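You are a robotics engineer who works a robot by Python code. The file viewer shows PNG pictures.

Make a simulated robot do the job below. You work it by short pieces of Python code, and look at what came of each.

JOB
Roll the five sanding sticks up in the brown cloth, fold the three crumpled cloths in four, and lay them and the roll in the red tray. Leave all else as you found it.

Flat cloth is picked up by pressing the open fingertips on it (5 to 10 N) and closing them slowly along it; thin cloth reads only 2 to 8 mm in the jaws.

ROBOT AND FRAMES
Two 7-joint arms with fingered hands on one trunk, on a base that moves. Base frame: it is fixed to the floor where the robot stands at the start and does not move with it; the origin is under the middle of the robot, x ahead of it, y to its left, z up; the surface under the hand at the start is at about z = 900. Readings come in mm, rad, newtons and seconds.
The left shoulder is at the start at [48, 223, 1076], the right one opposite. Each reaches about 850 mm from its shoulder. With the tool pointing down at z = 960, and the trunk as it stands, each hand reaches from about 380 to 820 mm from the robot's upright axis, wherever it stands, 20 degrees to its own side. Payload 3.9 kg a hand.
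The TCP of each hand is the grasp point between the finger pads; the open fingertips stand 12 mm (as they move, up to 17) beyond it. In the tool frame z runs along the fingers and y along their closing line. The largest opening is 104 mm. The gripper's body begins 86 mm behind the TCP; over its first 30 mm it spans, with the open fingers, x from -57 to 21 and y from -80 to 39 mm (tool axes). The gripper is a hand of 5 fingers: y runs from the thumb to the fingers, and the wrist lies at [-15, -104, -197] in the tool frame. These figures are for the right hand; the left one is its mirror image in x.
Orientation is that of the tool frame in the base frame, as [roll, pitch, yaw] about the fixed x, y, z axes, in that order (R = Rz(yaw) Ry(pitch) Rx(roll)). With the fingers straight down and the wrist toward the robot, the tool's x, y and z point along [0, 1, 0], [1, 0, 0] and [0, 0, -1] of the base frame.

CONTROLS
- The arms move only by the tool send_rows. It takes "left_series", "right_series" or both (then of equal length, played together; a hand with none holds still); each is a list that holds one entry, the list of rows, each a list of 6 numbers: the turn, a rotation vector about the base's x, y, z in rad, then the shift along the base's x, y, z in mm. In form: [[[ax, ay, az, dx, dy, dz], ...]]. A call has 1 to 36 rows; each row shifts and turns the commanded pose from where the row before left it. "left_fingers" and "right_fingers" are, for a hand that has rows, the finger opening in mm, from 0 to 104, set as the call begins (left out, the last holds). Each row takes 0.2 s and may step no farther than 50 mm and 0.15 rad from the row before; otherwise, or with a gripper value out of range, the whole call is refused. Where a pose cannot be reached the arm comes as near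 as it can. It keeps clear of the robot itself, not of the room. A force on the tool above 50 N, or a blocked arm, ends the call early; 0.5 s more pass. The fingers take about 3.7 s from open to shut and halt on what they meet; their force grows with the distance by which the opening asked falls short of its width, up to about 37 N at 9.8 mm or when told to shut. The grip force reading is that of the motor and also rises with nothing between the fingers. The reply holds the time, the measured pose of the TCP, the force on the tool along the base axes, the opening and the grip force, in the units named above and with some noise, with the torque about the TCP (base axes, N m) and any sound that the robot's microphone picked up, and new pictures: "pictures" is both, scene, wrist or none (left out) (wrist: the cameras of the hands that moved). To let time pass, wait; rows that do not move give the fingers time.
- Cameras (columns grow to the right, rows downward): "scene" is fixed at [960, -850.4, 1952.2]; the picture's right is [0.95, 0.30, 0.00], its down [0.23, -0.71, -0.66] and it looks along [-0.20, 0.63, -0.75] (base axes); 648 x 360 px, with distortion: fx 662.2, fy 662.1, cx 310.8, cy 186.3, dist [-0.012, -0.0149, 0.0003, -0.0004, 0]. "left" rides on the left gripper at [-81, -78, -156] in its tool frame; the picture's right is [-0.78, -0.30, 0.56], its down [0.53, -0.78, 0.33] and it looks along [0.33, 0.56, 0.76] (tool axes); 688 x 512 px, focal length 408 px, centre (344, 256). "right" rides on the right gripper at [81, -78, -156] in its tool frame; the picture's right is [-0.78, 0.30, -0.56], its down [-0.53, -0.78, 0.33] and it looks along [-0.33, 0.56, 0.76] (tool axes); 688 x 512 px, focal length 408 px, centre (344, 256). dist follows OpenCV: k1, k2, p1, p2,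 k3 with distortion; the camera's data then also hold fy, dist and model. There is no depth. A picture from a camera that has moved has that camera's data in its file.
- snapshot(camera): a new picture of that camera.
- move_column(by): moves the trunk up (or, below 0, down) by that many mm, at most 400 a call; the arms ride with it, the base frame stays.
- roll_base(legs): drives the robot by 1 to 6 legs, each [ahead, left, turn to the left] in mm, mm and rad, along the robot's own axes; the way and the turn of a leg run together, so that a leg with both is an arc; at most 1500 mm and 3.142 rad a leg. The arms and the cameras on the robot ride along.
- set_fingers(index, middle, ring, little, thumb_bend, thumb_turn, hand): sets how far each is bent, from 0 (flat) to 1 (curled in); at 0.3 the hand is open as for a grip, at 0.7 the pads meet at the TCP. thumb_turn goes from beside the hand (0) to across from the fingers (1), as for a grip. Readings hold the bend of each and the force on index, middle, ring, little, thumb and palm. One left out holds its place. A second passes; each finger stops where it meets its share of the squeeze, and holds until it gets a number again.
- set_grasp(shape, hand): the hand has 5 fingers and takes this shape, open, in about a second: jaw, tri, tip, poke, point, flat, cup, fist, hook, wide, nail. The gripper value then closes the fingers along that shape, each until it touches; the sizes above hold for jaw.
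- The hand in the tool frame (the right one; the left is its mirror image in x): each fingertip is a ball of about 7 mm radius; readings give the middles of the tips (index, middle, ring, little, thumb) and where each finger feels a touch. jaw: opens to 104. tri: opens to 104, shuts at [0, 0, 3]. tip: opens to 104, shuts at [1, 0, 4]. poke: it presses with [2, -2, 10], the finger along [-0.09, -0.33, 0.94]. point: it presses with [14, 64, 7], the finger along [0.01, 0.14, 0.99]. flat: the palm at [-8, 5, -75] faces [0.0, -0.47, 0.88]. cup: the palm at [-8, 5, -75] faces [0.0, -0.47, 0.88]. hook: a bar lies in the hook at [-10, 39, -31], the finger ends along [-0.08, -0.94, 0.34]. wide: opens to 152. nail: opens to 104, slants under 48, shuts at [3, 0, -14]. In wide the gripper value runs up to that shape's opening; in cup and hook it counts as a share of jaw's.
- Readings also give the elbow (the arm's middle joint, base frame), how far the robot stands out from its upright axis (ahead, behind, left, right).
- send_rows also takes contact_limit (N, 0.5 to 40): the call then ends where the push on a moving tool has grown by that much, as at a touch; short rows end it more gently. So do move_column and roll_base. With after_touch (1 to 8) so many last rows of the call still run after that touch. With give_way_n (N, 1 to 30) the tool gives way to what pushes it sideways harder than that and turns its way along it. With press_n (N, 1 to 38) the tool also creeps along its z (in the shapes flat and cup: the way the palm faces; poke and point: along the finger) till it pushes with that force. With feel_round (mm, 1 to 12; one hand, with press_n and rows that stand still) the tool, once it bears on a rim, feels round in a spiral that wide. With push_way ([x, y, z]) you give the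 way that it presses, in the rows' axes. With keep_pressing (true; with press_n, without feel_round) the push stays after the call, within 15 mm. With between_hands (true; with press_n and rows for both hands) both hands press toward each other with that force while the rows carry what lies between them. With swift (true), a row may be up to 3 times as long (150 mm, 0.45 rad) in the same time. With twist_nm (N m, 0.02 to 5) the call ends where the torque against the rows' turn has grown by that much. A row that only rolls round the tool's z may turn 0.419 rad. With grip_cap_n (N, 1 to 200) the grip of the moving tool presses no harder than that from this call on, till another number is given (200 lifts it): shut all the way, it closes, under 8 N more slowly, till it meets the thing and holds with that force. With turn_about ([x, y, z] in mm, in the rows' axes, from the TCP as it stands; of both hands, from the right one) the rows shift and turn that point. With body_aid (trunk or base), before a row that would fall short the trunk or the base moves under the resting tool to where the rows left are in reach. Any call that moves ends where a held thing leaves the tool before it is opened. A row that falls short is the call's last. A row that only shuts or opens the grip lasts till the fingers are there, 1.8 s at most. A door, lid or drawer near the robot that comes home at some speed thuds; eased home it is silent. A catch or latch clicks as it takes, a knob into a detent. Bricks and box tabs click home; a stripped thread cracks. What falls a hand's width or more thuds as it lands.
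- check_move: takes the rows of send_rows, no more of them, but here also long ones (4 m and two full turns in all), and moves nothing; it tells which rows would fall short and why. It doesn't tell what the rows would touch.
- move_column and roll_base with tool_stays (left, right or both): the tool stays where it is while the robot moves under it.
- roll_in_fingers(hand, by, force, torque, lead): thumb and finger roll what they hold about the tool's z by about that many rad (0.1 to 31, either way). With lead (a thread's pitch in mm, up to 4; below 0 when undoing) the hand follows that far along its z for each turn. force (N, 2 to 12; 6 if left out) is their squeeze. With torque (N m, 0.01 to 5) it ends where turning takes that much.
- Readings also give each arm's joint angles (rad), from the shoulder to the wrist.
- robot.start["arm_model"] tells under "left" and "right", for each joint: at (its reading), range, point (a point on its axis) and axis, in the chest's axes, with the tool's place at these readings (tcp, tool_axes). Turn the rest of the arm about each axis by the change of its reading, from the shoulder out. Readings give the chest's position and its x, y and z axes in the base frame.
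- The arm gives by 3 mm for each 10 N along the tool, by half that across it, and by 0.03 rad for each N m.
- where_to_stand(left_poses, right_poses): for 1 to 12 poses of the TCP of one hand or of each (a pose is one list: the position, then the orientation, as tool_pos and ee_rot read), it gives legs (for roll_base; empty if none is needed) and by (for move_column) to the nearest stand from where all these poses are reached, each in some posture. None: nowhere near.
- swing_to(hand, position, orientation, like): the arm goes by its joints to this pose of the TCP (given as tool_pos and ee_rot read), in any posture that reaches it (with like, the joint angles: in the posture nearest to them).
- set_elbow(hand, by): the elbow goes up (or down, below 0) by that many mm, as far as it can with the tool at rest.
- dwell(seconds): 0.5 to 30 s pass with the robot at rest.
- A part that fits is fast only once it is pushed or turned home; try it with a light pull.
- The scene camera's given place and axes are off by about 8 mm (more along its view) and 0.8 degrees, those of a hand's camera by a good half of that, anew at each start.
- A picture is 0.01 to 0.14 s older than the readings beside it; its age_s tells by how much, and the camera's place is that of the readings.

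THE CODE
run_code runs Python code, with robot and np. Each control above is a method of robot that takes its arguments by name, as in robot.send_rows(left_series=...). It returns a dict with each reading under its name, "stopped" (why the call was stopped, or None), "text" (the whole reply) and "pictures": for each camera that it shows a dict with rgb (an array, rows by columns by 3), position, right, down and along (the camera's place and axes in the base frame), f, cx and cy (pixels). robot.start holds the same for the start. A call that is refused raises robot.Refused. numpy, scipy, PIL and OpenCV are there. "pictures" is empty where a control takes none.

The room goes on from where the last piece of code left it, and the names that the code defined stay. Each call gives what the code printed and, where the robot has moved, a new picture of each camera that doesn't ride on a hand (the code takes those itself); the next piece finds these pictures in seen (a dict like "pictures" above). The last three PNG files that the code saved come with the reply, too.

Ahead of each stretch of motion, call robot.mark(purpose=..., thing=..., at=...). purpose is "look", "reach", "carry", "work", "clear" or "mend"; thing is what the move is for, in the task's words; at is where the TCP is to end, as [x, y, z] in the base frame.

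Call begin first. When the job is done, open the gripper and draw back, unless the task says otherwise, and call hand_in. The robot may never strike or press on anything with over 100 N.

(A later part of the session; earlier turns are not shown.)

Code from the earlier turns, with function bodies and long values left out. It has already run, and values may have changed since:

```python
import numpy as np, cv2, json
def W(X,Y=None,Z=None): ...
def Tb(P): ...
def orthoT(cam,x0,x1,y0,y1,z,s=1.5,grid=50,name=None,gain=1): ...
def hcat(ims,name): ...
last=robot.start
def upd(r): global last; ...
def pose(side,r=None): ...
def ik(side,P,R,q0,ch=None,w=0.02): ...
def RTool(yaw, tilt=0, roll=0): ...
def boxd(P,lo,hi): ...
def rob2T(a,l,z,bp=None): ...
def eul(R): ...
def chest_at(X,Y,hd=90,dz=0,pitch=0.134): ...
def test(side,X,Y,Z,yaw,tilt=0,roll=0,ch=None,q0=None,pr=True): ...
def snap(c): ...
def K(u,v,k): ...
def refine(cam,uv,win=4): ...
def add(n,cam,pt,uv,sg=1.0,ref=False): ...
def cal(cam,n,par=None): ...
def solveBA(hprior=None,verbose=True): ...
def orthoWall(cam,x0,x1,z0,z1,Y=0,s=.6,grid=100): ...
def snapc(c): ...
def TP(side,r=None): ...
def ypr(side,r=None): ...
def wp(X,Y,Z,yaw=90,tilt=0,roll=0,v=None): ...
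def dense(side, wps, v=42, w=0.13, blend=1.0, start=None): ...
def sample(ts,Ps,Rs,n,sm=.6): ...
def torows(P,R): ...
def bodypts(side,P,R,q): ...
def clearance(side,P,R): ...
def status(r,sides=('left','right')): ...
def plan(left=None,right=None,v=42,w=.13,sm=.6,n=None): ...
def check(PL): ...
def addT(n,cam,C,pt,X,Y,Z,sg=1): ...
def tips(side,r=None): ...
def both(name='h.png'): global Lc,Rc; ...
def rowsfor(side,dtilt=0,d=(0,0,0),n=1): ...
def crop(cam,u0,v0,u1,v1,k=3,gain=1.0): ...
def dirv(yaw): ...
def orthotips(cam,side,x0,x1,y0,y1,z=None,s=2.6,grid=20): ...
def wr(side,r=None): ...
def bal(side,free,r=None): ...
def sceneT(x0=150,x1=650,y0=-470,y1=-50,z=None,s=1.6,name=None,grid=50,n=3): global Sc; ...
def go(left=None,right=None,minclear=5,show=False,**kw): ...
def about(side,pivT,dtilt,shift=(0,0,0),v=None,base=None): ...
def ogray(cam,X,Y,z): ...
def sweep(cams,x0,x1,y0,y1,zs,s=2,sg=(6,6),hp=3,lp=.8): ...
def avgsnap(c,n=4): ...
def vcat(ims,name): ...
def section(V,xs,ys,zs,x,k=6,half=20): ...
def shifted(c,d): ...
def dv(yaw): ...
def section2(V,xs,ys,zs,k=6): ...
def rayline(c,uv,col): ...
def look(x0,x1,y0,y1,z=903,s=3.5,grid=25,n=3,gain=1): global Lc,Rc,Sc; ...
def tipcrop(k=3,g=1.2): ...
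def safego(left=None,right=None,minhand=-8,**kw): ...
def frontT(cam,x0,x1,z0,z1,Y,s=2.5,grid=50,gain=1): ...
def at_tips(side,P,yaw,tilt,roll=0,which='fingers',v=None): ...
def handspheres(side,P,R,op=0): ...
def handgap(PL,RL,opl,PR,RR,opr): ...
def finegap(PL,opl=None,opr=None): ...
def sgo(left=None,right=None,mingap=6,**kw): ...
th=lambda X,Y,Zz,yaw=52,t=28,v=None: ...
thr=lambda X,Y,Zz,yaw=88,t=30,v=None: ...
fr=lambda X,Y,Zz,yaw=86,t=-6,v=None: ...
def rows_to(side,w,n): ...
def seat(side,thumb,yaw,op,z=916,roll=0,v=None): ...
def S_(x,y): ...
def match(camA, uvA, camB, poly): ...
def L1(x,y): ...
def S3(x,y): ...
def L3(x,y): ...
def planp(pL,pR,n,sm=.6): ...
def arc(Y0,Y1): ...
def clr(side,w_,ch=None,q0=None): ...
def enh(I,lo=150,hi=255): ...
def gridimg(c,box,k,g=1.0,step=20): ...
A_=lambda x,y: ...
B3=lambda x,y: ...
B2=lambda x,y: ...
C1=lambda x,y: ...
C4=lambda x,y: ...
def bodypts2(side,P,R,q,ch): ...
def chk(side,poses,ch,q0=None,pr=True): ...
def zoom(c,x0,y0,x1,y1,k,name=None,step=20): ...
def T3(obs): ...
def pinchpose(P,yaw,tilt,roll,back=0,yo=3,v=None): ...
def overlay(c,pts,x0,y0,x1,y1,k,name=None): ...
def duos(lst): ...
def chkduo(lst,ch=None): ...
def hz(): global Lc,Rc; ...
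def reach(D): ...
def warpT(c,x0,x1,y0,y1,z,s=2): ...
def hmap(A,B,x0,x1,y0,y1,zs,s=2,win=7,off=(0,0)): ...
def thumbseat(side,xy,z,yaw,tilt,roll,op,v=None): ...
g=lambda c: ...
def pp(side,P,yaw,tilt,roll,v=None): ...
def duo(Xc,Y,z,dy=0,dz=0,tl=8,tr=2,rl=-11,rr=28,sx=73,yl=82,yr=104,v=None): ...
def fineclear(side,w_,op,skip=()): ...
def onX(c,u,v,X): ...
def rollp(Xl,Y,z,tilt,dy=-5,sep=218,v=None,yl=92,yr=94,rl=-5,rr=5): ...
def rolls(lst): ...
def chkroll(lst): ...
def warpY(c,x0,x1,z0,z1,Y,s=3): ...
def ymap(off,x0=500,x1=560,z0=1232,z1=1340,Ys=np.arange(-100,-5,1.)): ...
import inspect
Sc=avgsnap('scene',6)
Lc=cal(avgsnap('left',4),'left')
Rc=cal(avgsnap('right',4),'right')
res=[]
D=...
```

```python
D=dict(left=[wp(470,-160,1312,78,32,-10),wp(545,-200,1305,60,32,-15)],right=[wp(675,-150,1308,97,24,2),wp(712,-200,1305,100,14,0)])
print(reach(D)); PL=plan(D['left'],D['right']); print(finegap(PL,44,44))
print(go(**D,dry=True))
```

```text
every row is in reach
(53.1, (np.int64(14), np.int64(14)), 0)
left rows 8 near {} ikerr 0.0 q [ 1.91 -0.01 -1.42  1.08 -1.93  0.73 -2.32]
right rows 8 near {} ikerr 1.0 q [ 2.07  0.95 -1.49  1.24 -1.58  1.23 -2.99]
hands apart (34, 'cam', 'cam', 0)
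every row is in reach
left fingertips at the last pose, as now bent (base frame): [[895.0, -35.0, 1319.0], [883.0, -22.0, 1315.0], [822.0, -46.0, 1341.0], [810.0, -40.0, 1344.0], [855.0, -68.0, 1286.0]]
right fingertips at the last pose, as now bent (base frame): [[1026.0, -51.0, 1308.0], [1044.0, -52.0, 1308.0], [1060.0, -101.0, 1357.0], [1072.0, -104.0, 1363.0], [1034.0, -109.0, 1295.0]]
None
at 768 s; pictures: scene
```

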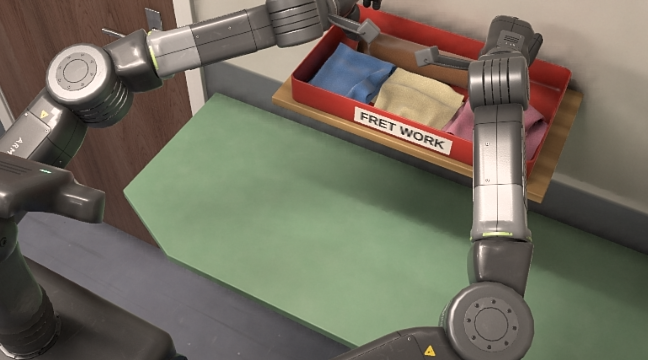

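```python
robot.mark(purpose='reach',thing='the pink cloth',at=W(705,-190,1240).tolist())
D=dict(left=[wp(470,-160,1314,78,32,-10),wp(545,-195,1308,60,32,-15)],right=[wp(675,-150,1308,97,24,2),wp(712,-200,1305,100,14,0)])
print(fineclear('left',D['left'][-1],20),fineclear('right',D['right'][-1],30))
r=sgo(**D,lf=0,rf=20,v=30)
look(590,780,-270,-70,z=1228,s=4.5,grid=25,n=4)
```

```text
[(36, 1, 'trayF'), (38, 2, 'trayF'), (44, 0, 'trayF')] [(33, 0, 'trayF'), (36, 1, 'trayF'), (42, 0, 'trayR')]
left T [ 545.  -194.2 1308.6] ypr [ 60.2  31.9 -15.1] F [-1.2, 0.5, -1.4] w 0.0 g 3.4 ff [0.1, 0.0, 0.0, 0.1, 0.0, 0.0]
right T [ 712.2 -200.  1305. ] ypr [99.6 13.8  0.1] F [0.4, 0.4, -0.4] w 18.3 g 0.1 ff [0.0, 0.0, 0.2, 0.1, 0.0, 0.0]
t 770.5 stopped None ["left joints allow a turn about the tool's z of: [0.175, -1.047]", "right joints allow a turn about the tool's z of: [2.094, 0.0]"]
at 771 s; pictures: scene, h.png, o.png
```

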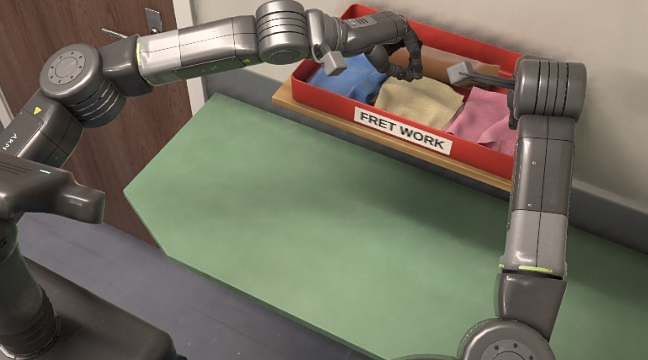

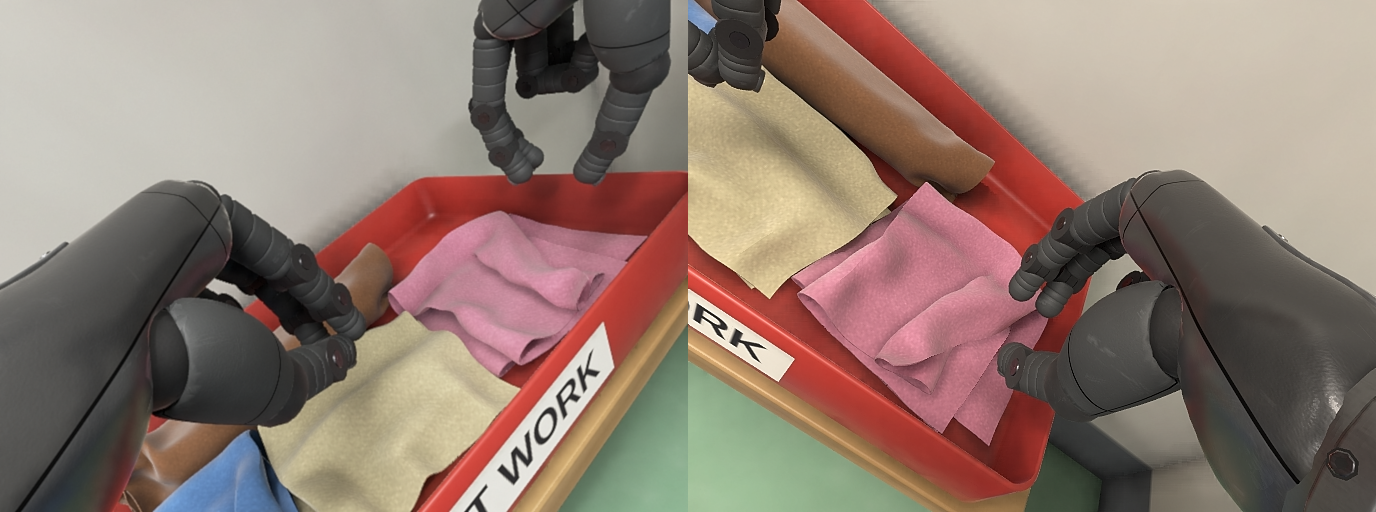

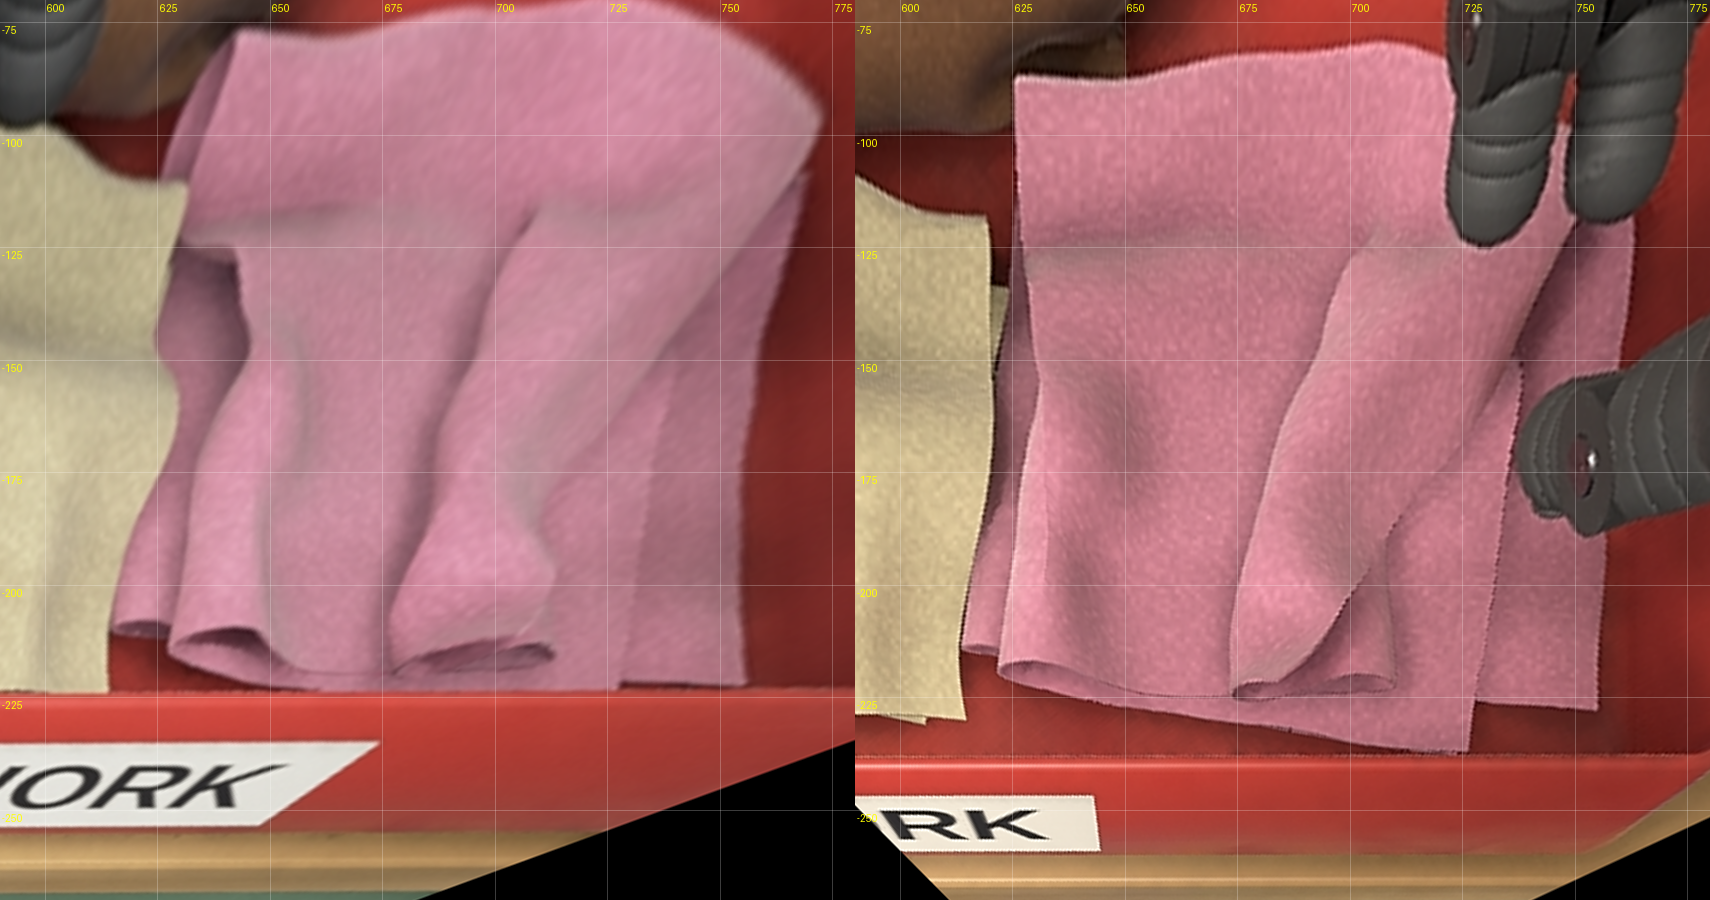

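```python
Lc=cal(avgsnap('left',8),'left'); Rc=cal(avgsnap('right',8),'right')
zoom(Lc,440,190,660,380,7,'l.png')
zoom(Rc,160,240,380,460,6,'r.png')
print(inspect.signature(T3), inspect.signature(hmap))
```

```text
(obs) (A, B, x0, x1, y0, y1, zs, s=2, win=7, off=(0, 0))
at 771 s; pictures: l.png, r.png
```

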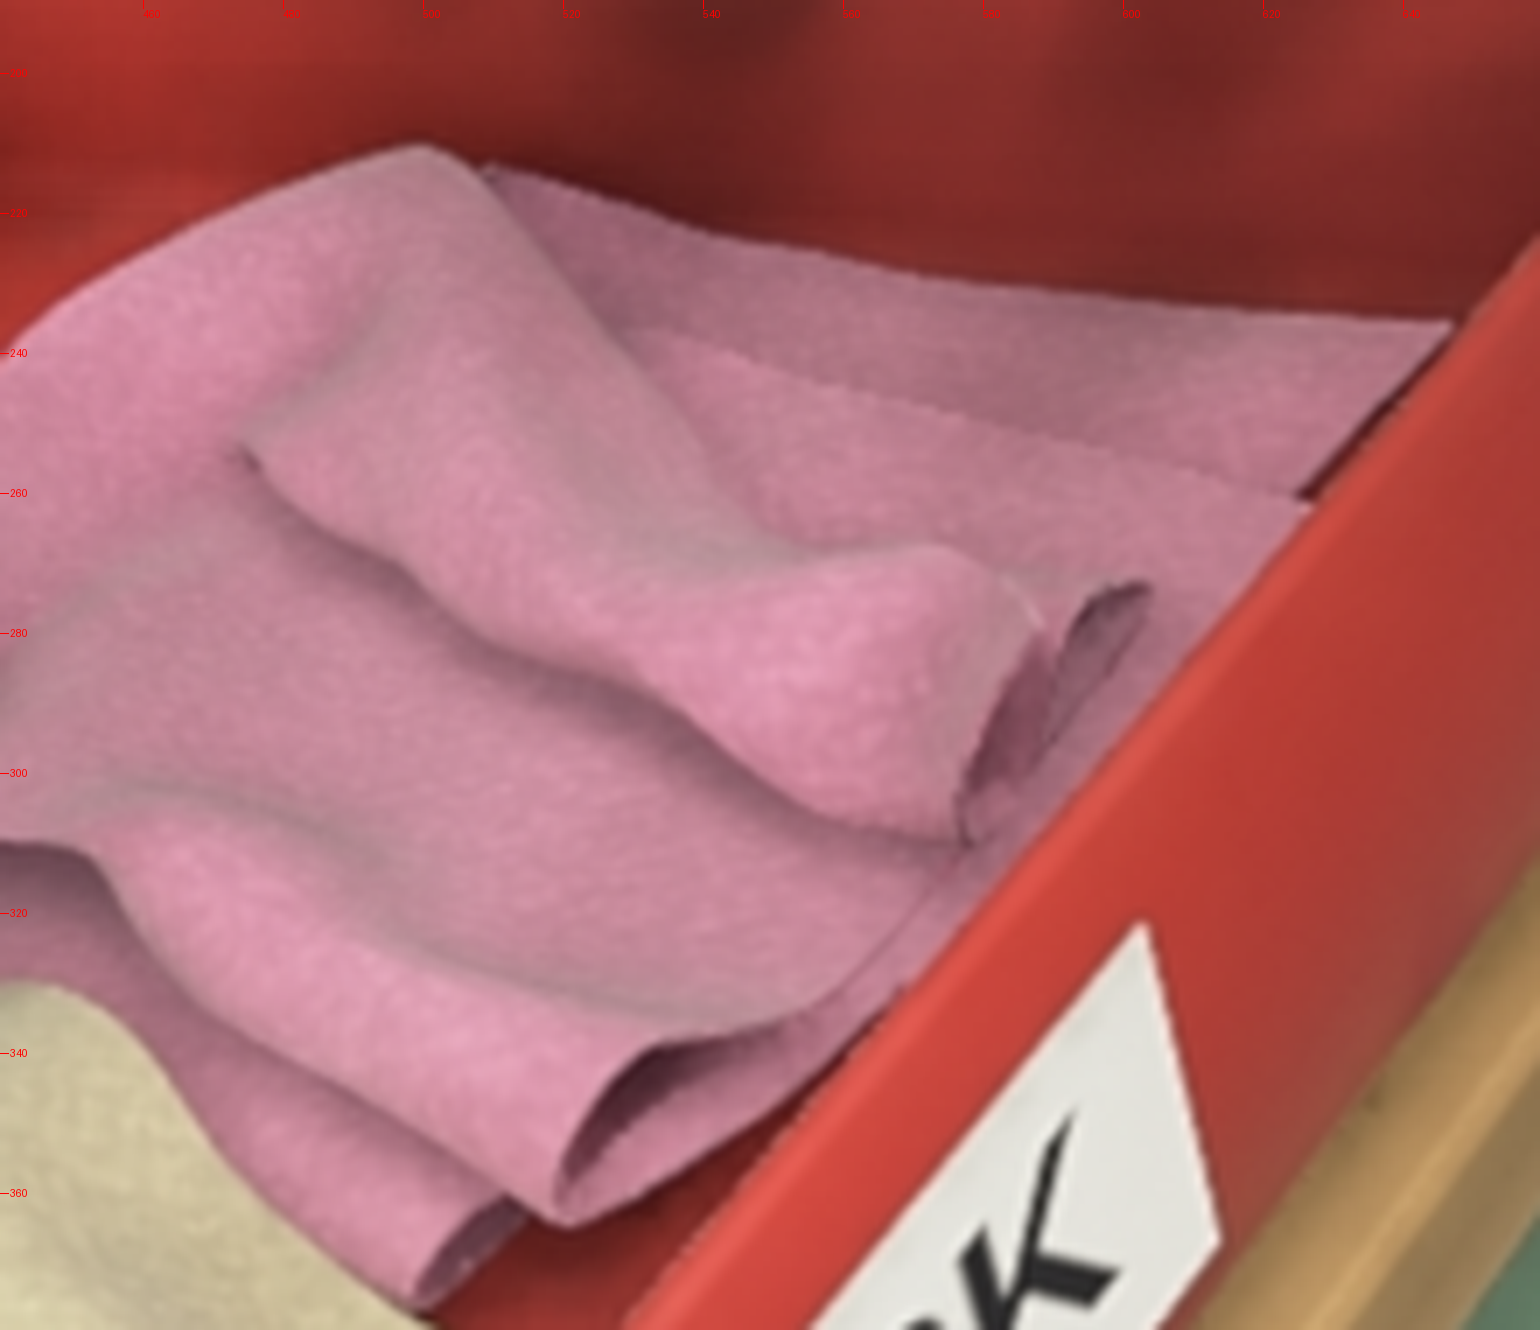

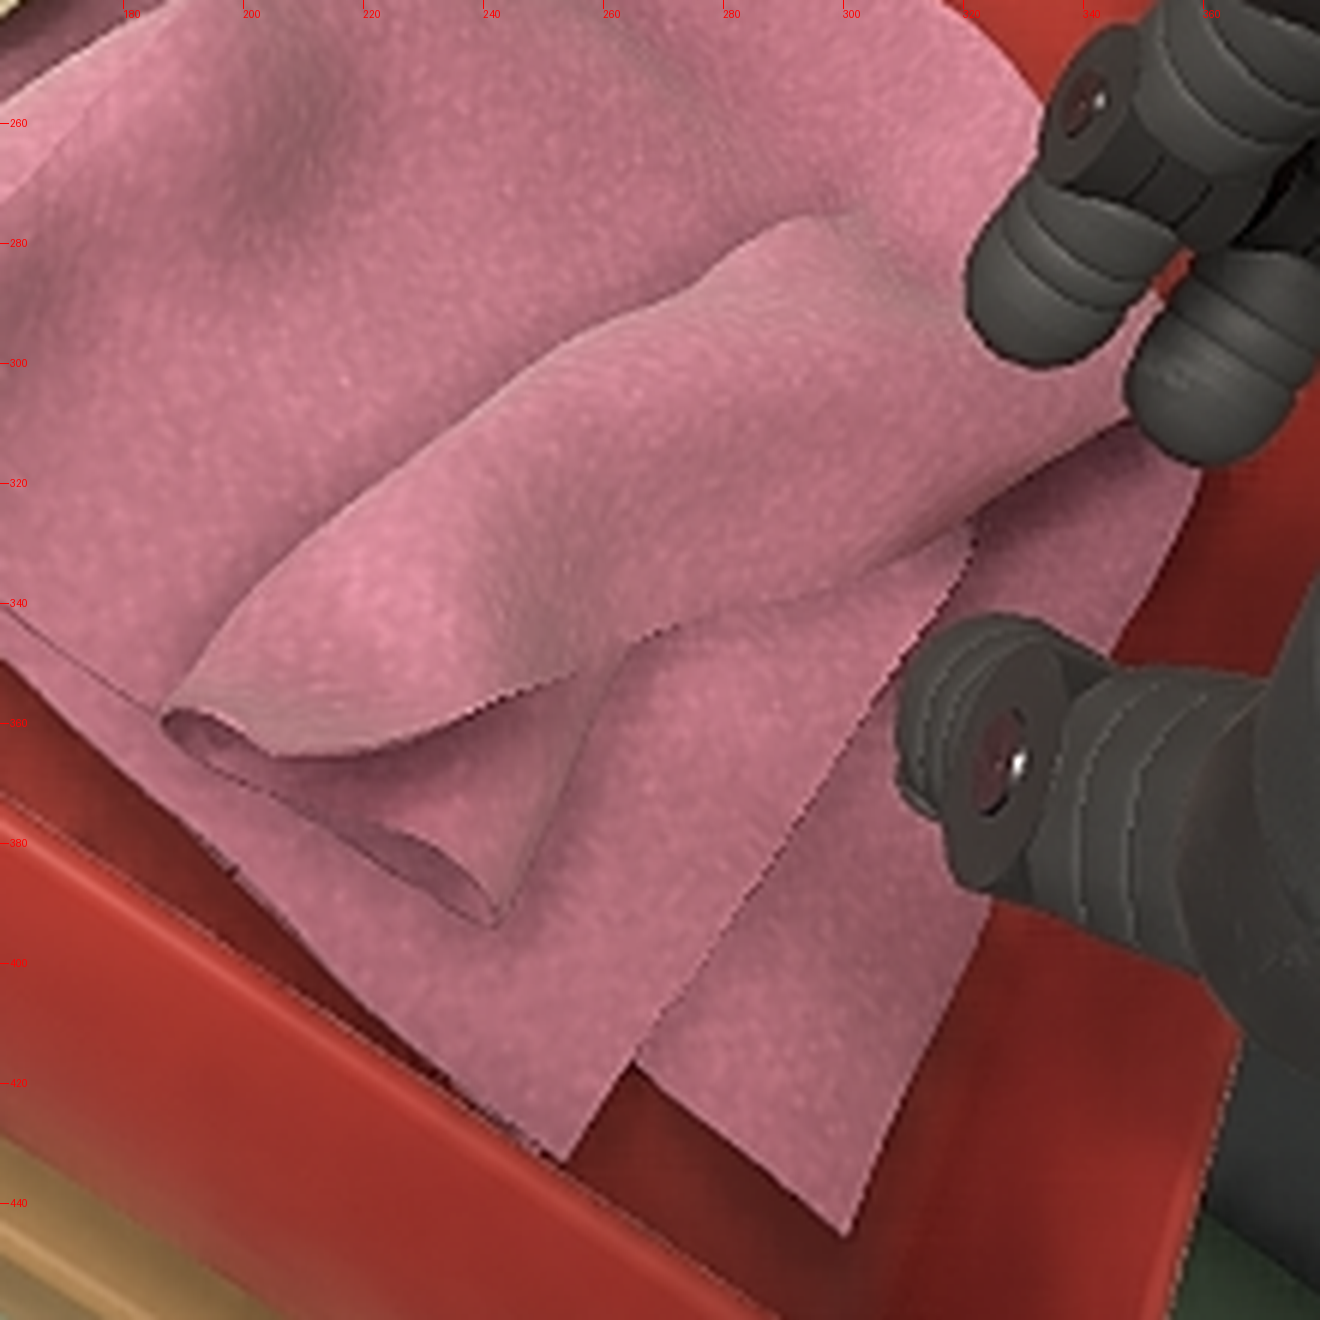

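```python
for n,(a,b) in dict(corner=((587.5,279),(204,365)),ubend=((576.5,305),(186,359)),lbend=((603.5,273.5),(242,393)),c4=((646.5,235.5),(300,445)),fold=((520.5,364),(113,305))).items():
    try: print(n,T3([(Lc,*a),(Rc,*b)]))
    except Exception as e: print(n,e)
```

```text
corner (array([ 679.7, -231. , 1251.5]), array([2.5, 2.5]))
ubend (array([ 672.2, -226.5, 1237.3]), array([2.6, 2.6]))
lbend (array([ 708.6, -221.5, 1231.3]), array([2.2, 2.2]))
c4 (array([ 754.1, -225.2, 1228.7]), array([2.6, 2.6]))
fold (array([ 626.6, -220.3, 1229.8]), array([3.6, 3.6]))
at 771 s; pictures: none, as the robot has not moved
```

```python
best=None
zs=np.arange(1220,1266,1.0)
for off in ((0,0),(1,-2),(-1,2),(1,2),(-1,-2),(0,2),(0,-2),(2,0),(-2,0),(1,3),(-1,-3),(1,-3),(-1,3)):
    H,Sx=hmap(Lc,Rc,630,755,-232,-110,zs,s=2,win=6,off=off)
    m=np.median(Sx)
    if best is None or m>best[0]: best=(m,off,H,Sx)
print(best[:2]); H,Sx=best[2:]
print('     ',' '.join('%4d'%x for x in range(635,755,8)))
for Y in range(-115,-232,-10):
    print(Y,' '.join(('%4d'%(H[int((-110-Y)*2),int((x-630)*2)]-1220) if Sx[int((-110-Y)*2),int((x-630)*2)]>.3 else '   .') for x in range(635,755,8)))
ok=[]
for (X,Y) in ((645,-165),(645,-175),(655,-165),(655,-175),(655,-150)):
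  for yaw in (45,50,55,60):
    for tilt in (30,33,36):
      for roll in (-10,-18,-25):
        w_=wp(X,Y,1240,yaw,tilt,roll); c=fineclear('left',w_,0)[0]
        if c[0]<2: continue
        t=reach(dict(left=[wp(X-10,Y-5,1280,yaw,tilt,roll),w_]))
        if t.startswith('every'): ok.append((X,Y,yaw,tilt,roll,c))
for o in ok: print(o)
```

```text
(np.float32(0.34077808), (-2, 0))
       635  643  651  659  667  675  683  691  699  707  715  723  731  739  747
-115   35   35    .    .   44   41   43   42   38   35   44   10    .    .   10
-125   39   38    .    .   44   44   45   42    8    7   27   27    .    .   30
-135   40   45    .    .    .   41    .    .    9    .    .    .   23   13   14
-145   23   29   30    .    .    .    .   10   10    .    .    .   38   27   26
-155   23   37    .    .    .   35    .   10   10    .   15    .   29   29    .
-165   24   24    .    .    .    .   10   10   24    .    .   33   31    5    .
-175   16    .   19    .    .   10   11    .   17    .    .   35   27    5   17
-185    .    .    .    .    .   12   17    .   33    .    .   37   27    5    .
-195   42    .    .    .    .   12   14    .    .    .   40   42    5    5    .
-205   23   18    .    .    .    9    9    .    .   32    .   28   28    4    .
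-215    5   10    .    .   20   10    .    .   21    .    .   30   30    .    1
-225    .   23    7   10   11    .    .   40   39   28   31   31    5    6    5
(645, -165, 55, 36, -10, (6, 3, 'trayF'))
(645, -165, 55, 36, -18, (6, 12, 'trayF'))
(645, -165, 60, 33, -25, (7, 12, 'trayF'))
(645, -165, 60, 36, -18, (5, 12, 'trayF'))
(645, -175, 55, 33, -18, (4, 3, 'trayF'))
(645, -175, 55, 36, -18, (2, 3, 'trayF'))
(645, -175, 60, 30, -25, (6, 3, 'trayF'))
(645, -175, 60, 33, -25, (4, 3, 'trayF'))
(655, -175, 55, 36, -18, (2, 3, 'trayF'))
(655, -175, 60, 33, -25, (4, 3, 'trayF'))
at 771 s; pictures: scene
```

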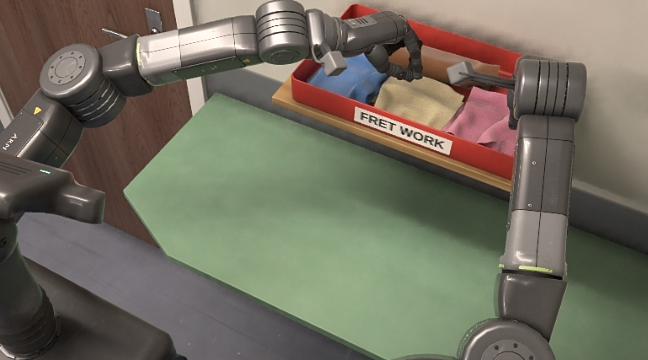

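```python
op=24
for yaw,tilt,roll in ((85,2,-6),(85,5,-6),(85,8,-6),(80,2,-6),(75,2,-6),(85,2,0),(88,4,-8),(78,4,0)):
    L=[thumbseat('right',(664,-205),1270,yaw,tilt,roll,op),thumbseat('right',(660,-205),1238,yaw,tilt,roll,op),thumbseat('right',(736,-205),1238,yaw+6,tilt,roll,op)]
    PL=plan(None,L)
    print(yaw,tilt,roll,reach(dict(right=L))[:110],fineclear('right',L[1],op,)[:2],fineclear('right',L[2],op)[:3],finegap(PL,0,op))
```

```text
85 2 -6 every row is in reach [(9, 2, 'trayF'), (21, 1, 'trayF')] [(5, 4, 'trayR'), (7, 5, 'trayR'), (8, 2, 'trayF')] (35.4, (np.int64(9), np.int64(14)), 5)
85 5 -6 every row is in reach [(6, 2, 'trayF'), (18, 3, 'trayF')] [(5, 2, 'trayF'), (5, 4, 'trayR'), (7, 5, 'trayR')] (40.9, (np.int64(9), np.int64(14)), 5)
85 8 -6 every row is in reach [(3, 2, 'trayF'), (15, 3, 'trayF')] [(3, 2, 'trayF'), (5, 4, 'trayR'), (7, 5, 'trayR')] (44.6, (np.int64(9), np.int64(14)), 4)
80 2 -6 every row is in reach [(9, 2, 'trayF'), (21, 1, 'trayF')] [(3, 4, 'trayR'), (3, 5, 'trayR'), (7, 6, 'trayR')] (23.8, (np.int64(9), np.int64(14)), 5)
75 2 -6 every row is in reach [(10, 2, 'trayF'), (21, 3, 'trayF')] [(-1, 5, 'trayR'), (0, 4, 'trayR'), (3, 6, 'trayR')] (17.7, (np.int64(9), np.int64(14)), 6)
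85 2 0 every row is in reach [(8, 2, 'trayF'), (21, 1, 'trayF')] [(5, 5, 'trayR'), (6, 4, 'trayR'), (8, 2, 'trayF')] (52.6, (np.int64(9), np.int64(14)), 5)
88 4 -8 every row is in reach [(7, 2, 'trayF'), (19, 3, 'trayF')] [(6, 2, 'trayF'), (7, 4, 'trayR'), (10, 5, 'trayR')] (41.0, (np.int64(9), np.int64(14)), 4)
78 4 0 every row is in reach [(7, 2, 'trayF'), (19, 3, 'trayF')] [(-1, 5, 'trayR'), (1, 4, 'trayR'), (3, 6, 'trayR')] (39.2, (np.int64(9), np.int64(14)), 5)
at 771 s; pictures: scene
```

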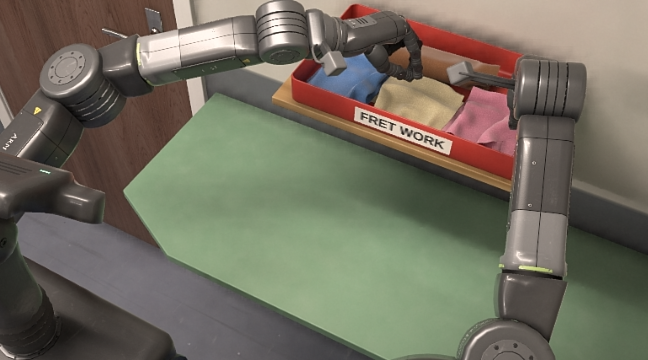

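```python
op=24
L=[thumbseat('right',(668,-207),1278,89,4,-2,op),thumbseat('right',(659,-206),1252,86,1.5,-3,op)]
r=sgo(right=L,rf=op,v=22,minclear=-40)
r=upd(robot.send_rows(right_series=[[[0,0,0,0,0,-2.5]]*9],contact_limit=1.8)); status(r,['right'])
print([Tb(p).round(1) for p in tips('right')])
both()
```

```text
right T [ 659.9 -186.8 1255.3] ypr [86.2  1.8 -3. ] F [0.2, 0.0, -0.1] w 22.2 g 0.0 ff [0.0, 0.0, 0.1, 0.0, 0.0, 0.1]
t 772.2 stopped None ["right joints allow a turn about the tool's z of: [1.571, -0.175]"]
right T [ 660.1 -186.7 1239.2] ypr [86.3  1.7 -3. ] F [-0.1, 0.1, 1.2] w 23.1 g 0.0 ff [0.0, 0.0, 0.0, 0.0, 0.0, 0.1]
t 774.5 stopped stopped in row 9 (right hand): the force on the tool changed by as much as was asked; the commanded pose now lies on the row's line, as far along as the tool got ["right joints allow a turn about the tool's z of: [1.222, -0.175]", "stopped in row 9 (right hand): the force on the tool changed by as much as was asked; the commanded pose now lies on the row's line, as far along as the tool got"]
[array([ 651.9, -166.9, 1235.5]), array([ 670.6, -168.5, 1236.2]), array([ 681.2, -196.8, 1295.1]), array([ 692.2, -198.6, 1303.2]), array([ 658.5, -207.5, 1235.8])]
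at 774 s; pictures: scene, h.png
```

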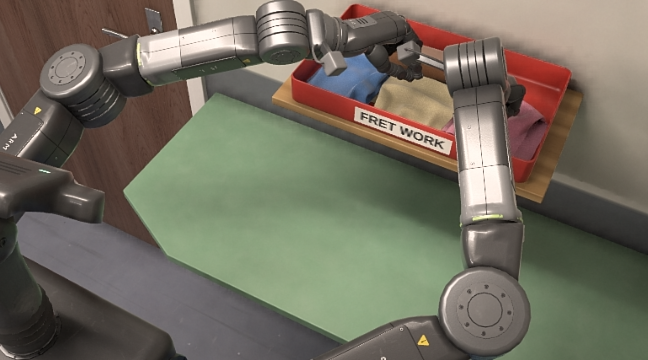

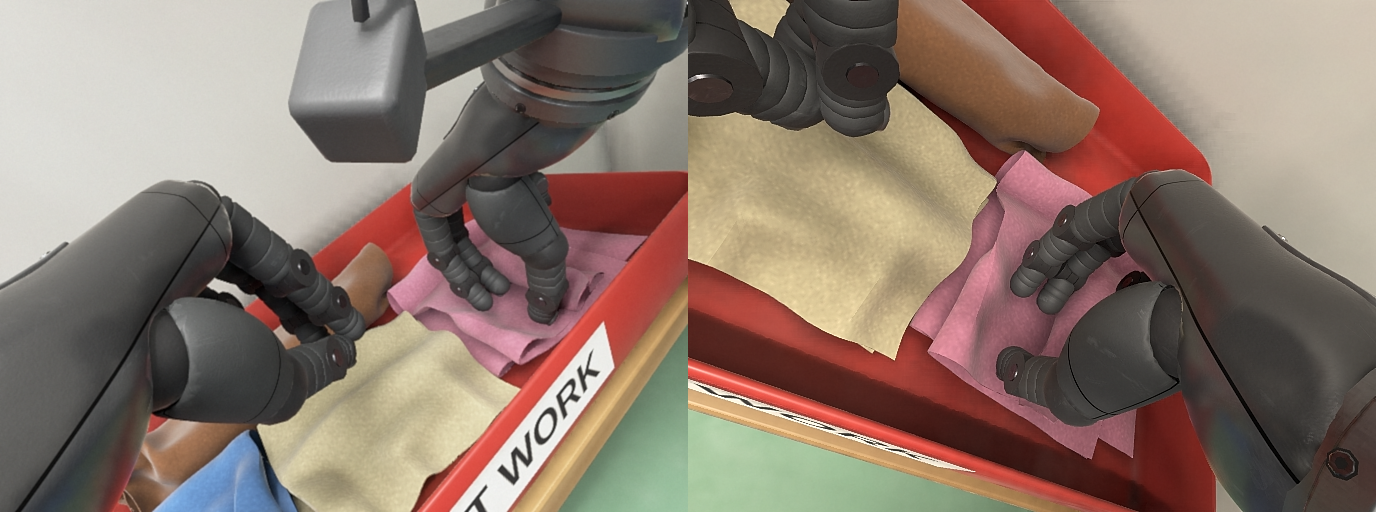

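```python
robot.mark(purpose='work',thing='the pink cloth',at=W(738,-187,1242).tolist())
L=[wp(661,-186.7,1243.3,86.3,1.7,-3,10),wp(696,-186.7,1243.5,88,1.7,-3,7)]
r=sgo(right=L,v=8,sm=.3,minclear=-40,contact_limit=6)
Lc=cal(avgsnap('left',4),'left'); Rc=cal(avgsnap('right',4),'right')
hcat([zoom(Lc,380,170,688,400,3),zoom(Rc,180,130,500,480,3)],'h.png')
```

```text
right T [ 695.8 -186.8 1243.4] ypr [87.8  1.5 -2.8] F [0.2, 0.1, 0.0] w 23.6 g 0.0 ff [0.0, 0.0, 0.1, 0.0, 0.1, 0.0]
t 776.8 stopped None ["right joints allow a turn about the tool's z of: [1.571, -0.175]"]
at 777 s; pictures: scene, h.png
```

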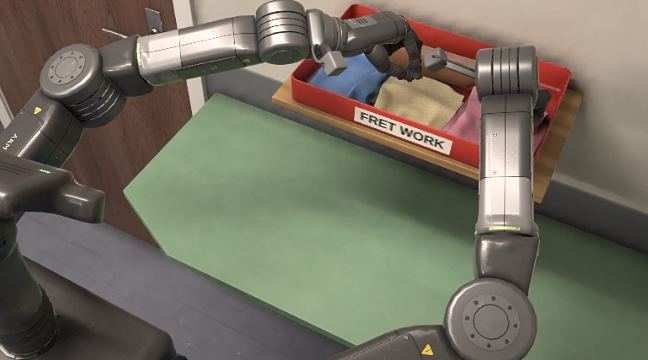

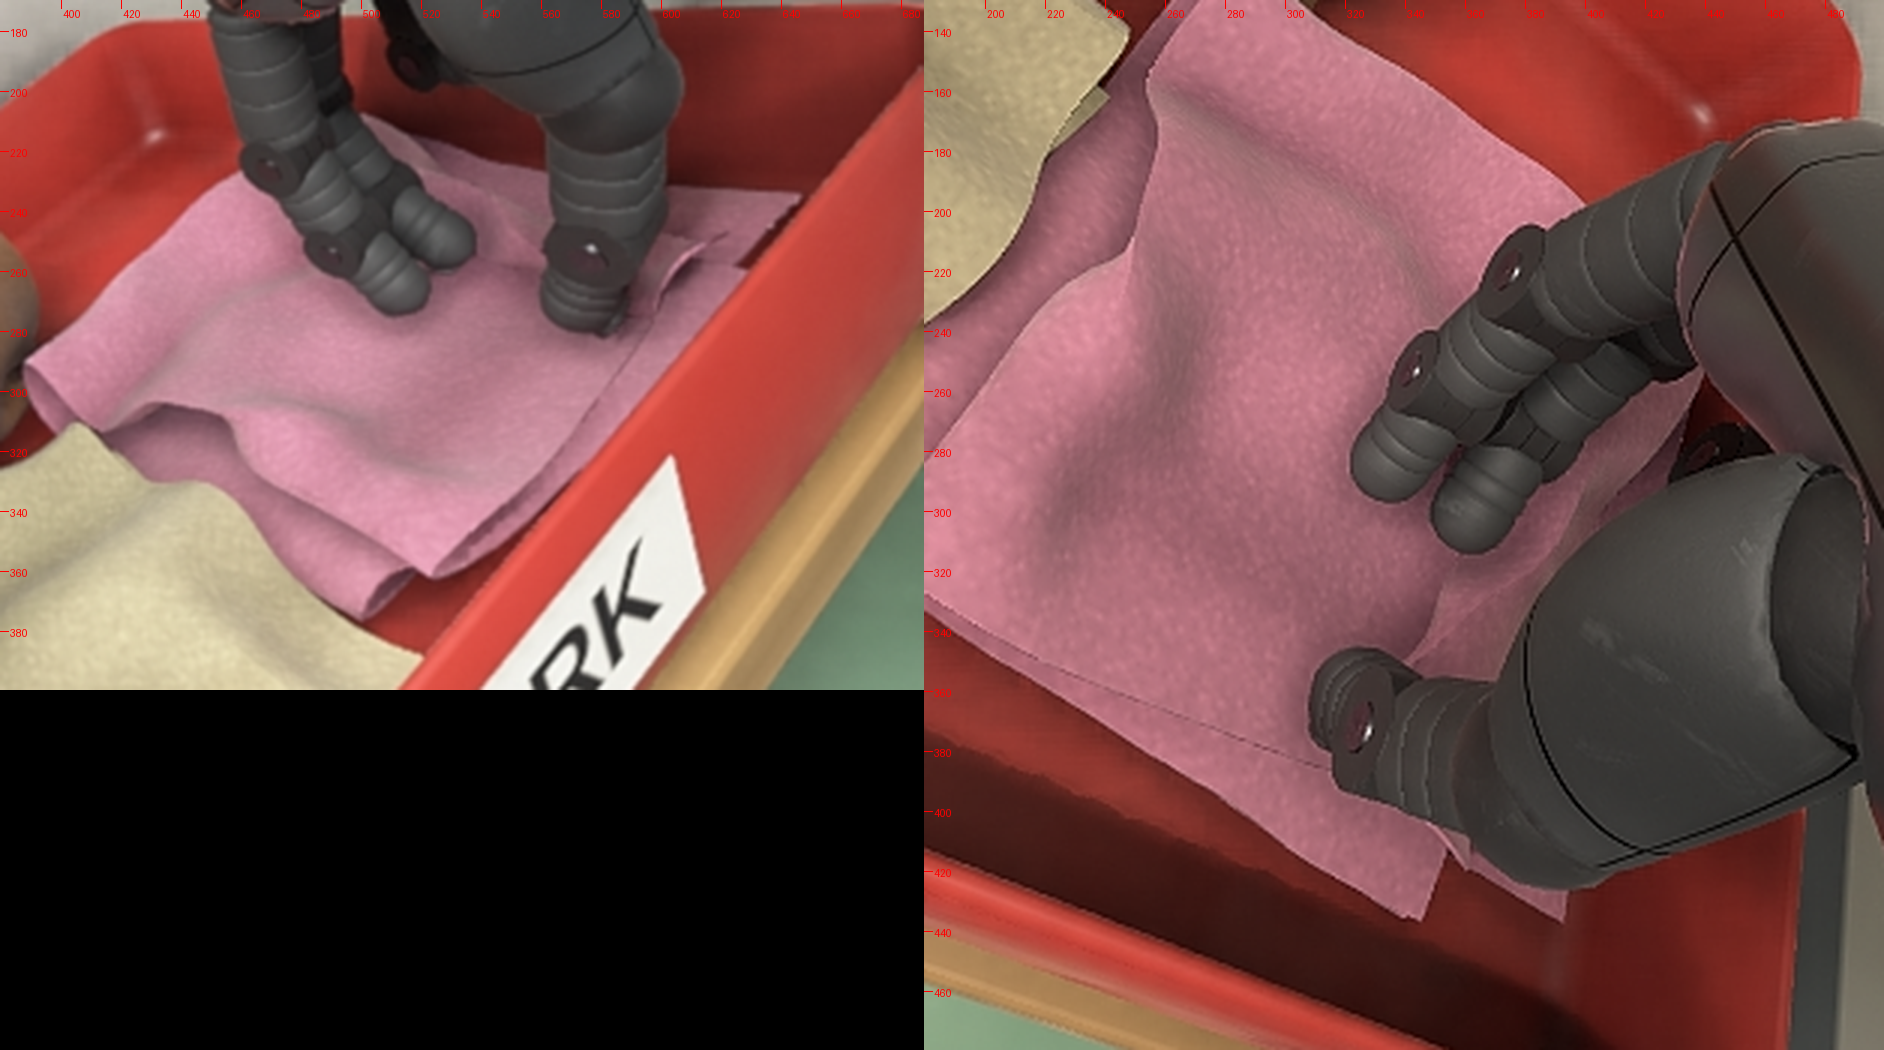

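```python
L=[wp(722,-186.7,1242.5,90,1.7,-3,7),wp(732,-186.7,1246,91,2,-3,7),wp(728,-190,1275,92,6,-2,16),wp(716,-200,1305,93,12,0,22)]
print(reach(dict(right=L)),[fineclear('right',w_,24)[:2] for w_ in L])
r=sgo(right=L,v=16,sm=.3,minclear=-40,contact_limit=8)
look(590,780,-270,-70,z=1228,s=4.5,grid=25,n=4)
```

```text
every row is in reach [[(8, 2, 'trayF'), (13, 8, 'trayR')], [(9, 4, 'trayR'), (9, 5, 'trayR')], [(14, 4, 'trayR'), (20, 0, 'trayR')], [(36, 0, 'trayF'), (38, 1, 'trayF')]]
right T [ 716.5 -200.2 1305.3] ypr [93.  12.1 -0.4] F [0.3, 0.5, -0.2] w 23.6 g 0.0 ff [0.0, 0.0, 0.0, 0.0, 0.0, 0.1]
t 781.3 stopped None ["right joints allow a turn about the tool's z of: [1.92, 0.0]"]
at 781 s; pictures: scene, h.png, o.png
```

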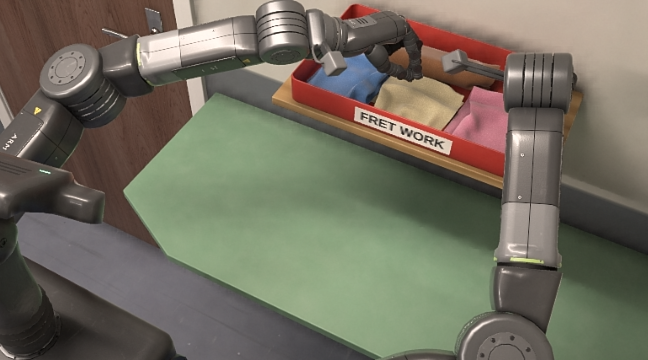

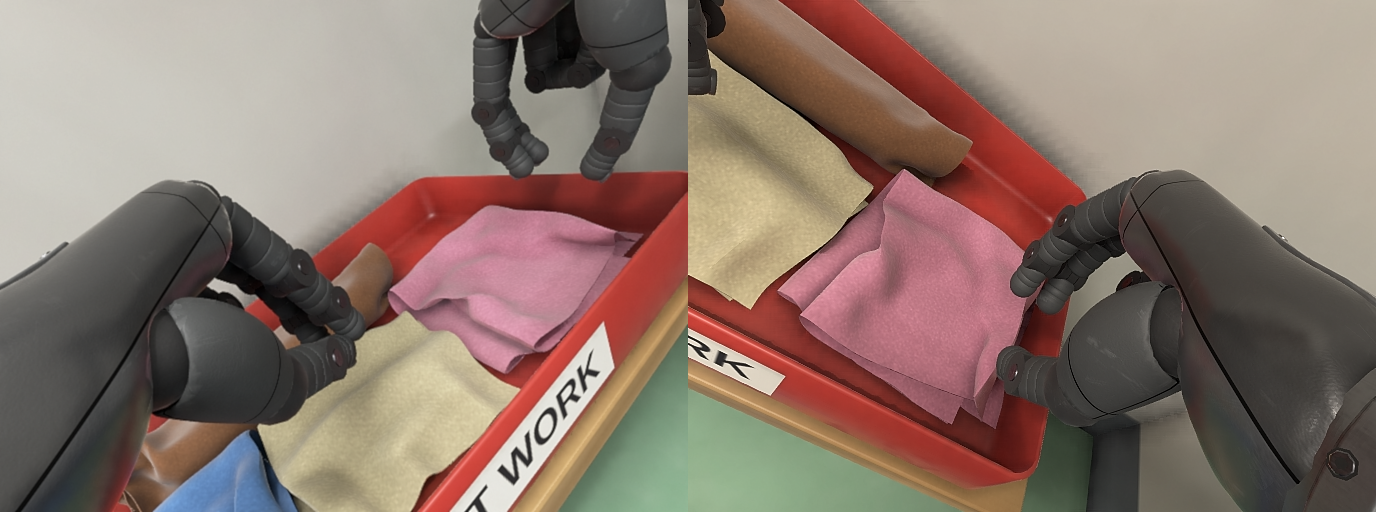

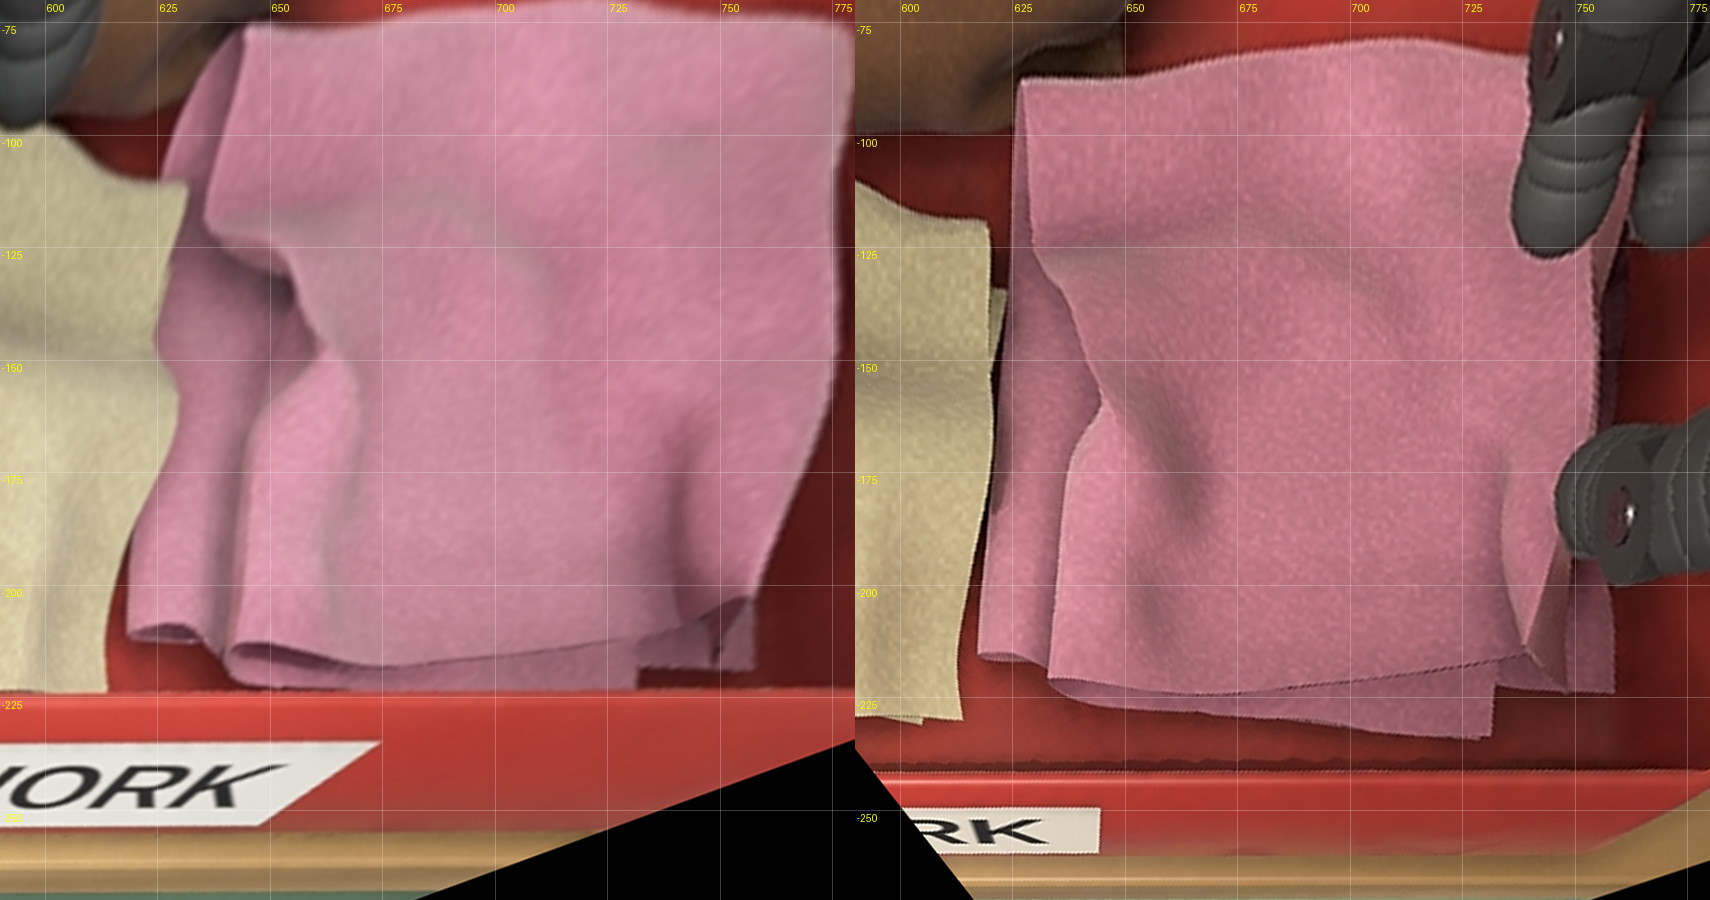

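```python
robot.mark(purpose='clear',thing='the cloths in the red tray',at=W(415,-215,1315).tolist())
D=dict(left=[wp(470,-208,1315,76,22,-7),wp(412,-215,1315,84,13,-3)],right=[wp(690,-235,1322,98,20,0),wp(650,-260,1335,108,28,0)])
print(reach(D),fineclear('left',D['left'][-1],24),fineclear('right',D['right'][-1],60))
r=sgo(**D,lf=24,rf=60,v=30)
look(355,645,-270,-70,z=1230,s=3.2,grid=25,n=5)
zoom(avgsnap('scene',6),280,0,590,200,5,'s.png')
```

```text
every row is in reach [(35, 0, 'trayF'), (46, 1, 'trayF'), (47, 4, 'trayL')] [(46, 0, 'trayF'), (63, 4, 'trayF'), (66, 1, 'trayF')]
left T [ 412.  -214.7 1314.9] ypr [84.1 13.2 -3.1] F [-0.8, 0.7, -0.6] w 22.5 g 0.0 ff [0.0, 0.0, 0.1, 0.1, 0.0, 0.1]
right T [ 649.8 -260.  1334.5] ypr [1.081e+02 2.810e+01 1.000e-01] F [0.1, 0.2, -0.3] w 58.3 g 0.0 ff [0.1, 0.0, 0.1, 0.0, 0.0, 0.0]
t 783.2 stopped None ["left joints allow a turn about the tool's z of: [0.698, -0.698]", "right joints allow a turn about the tool's z of: [2.967, 0.0]"]
at 783 s; pictures: scene, h.png, o.png, s.png
```

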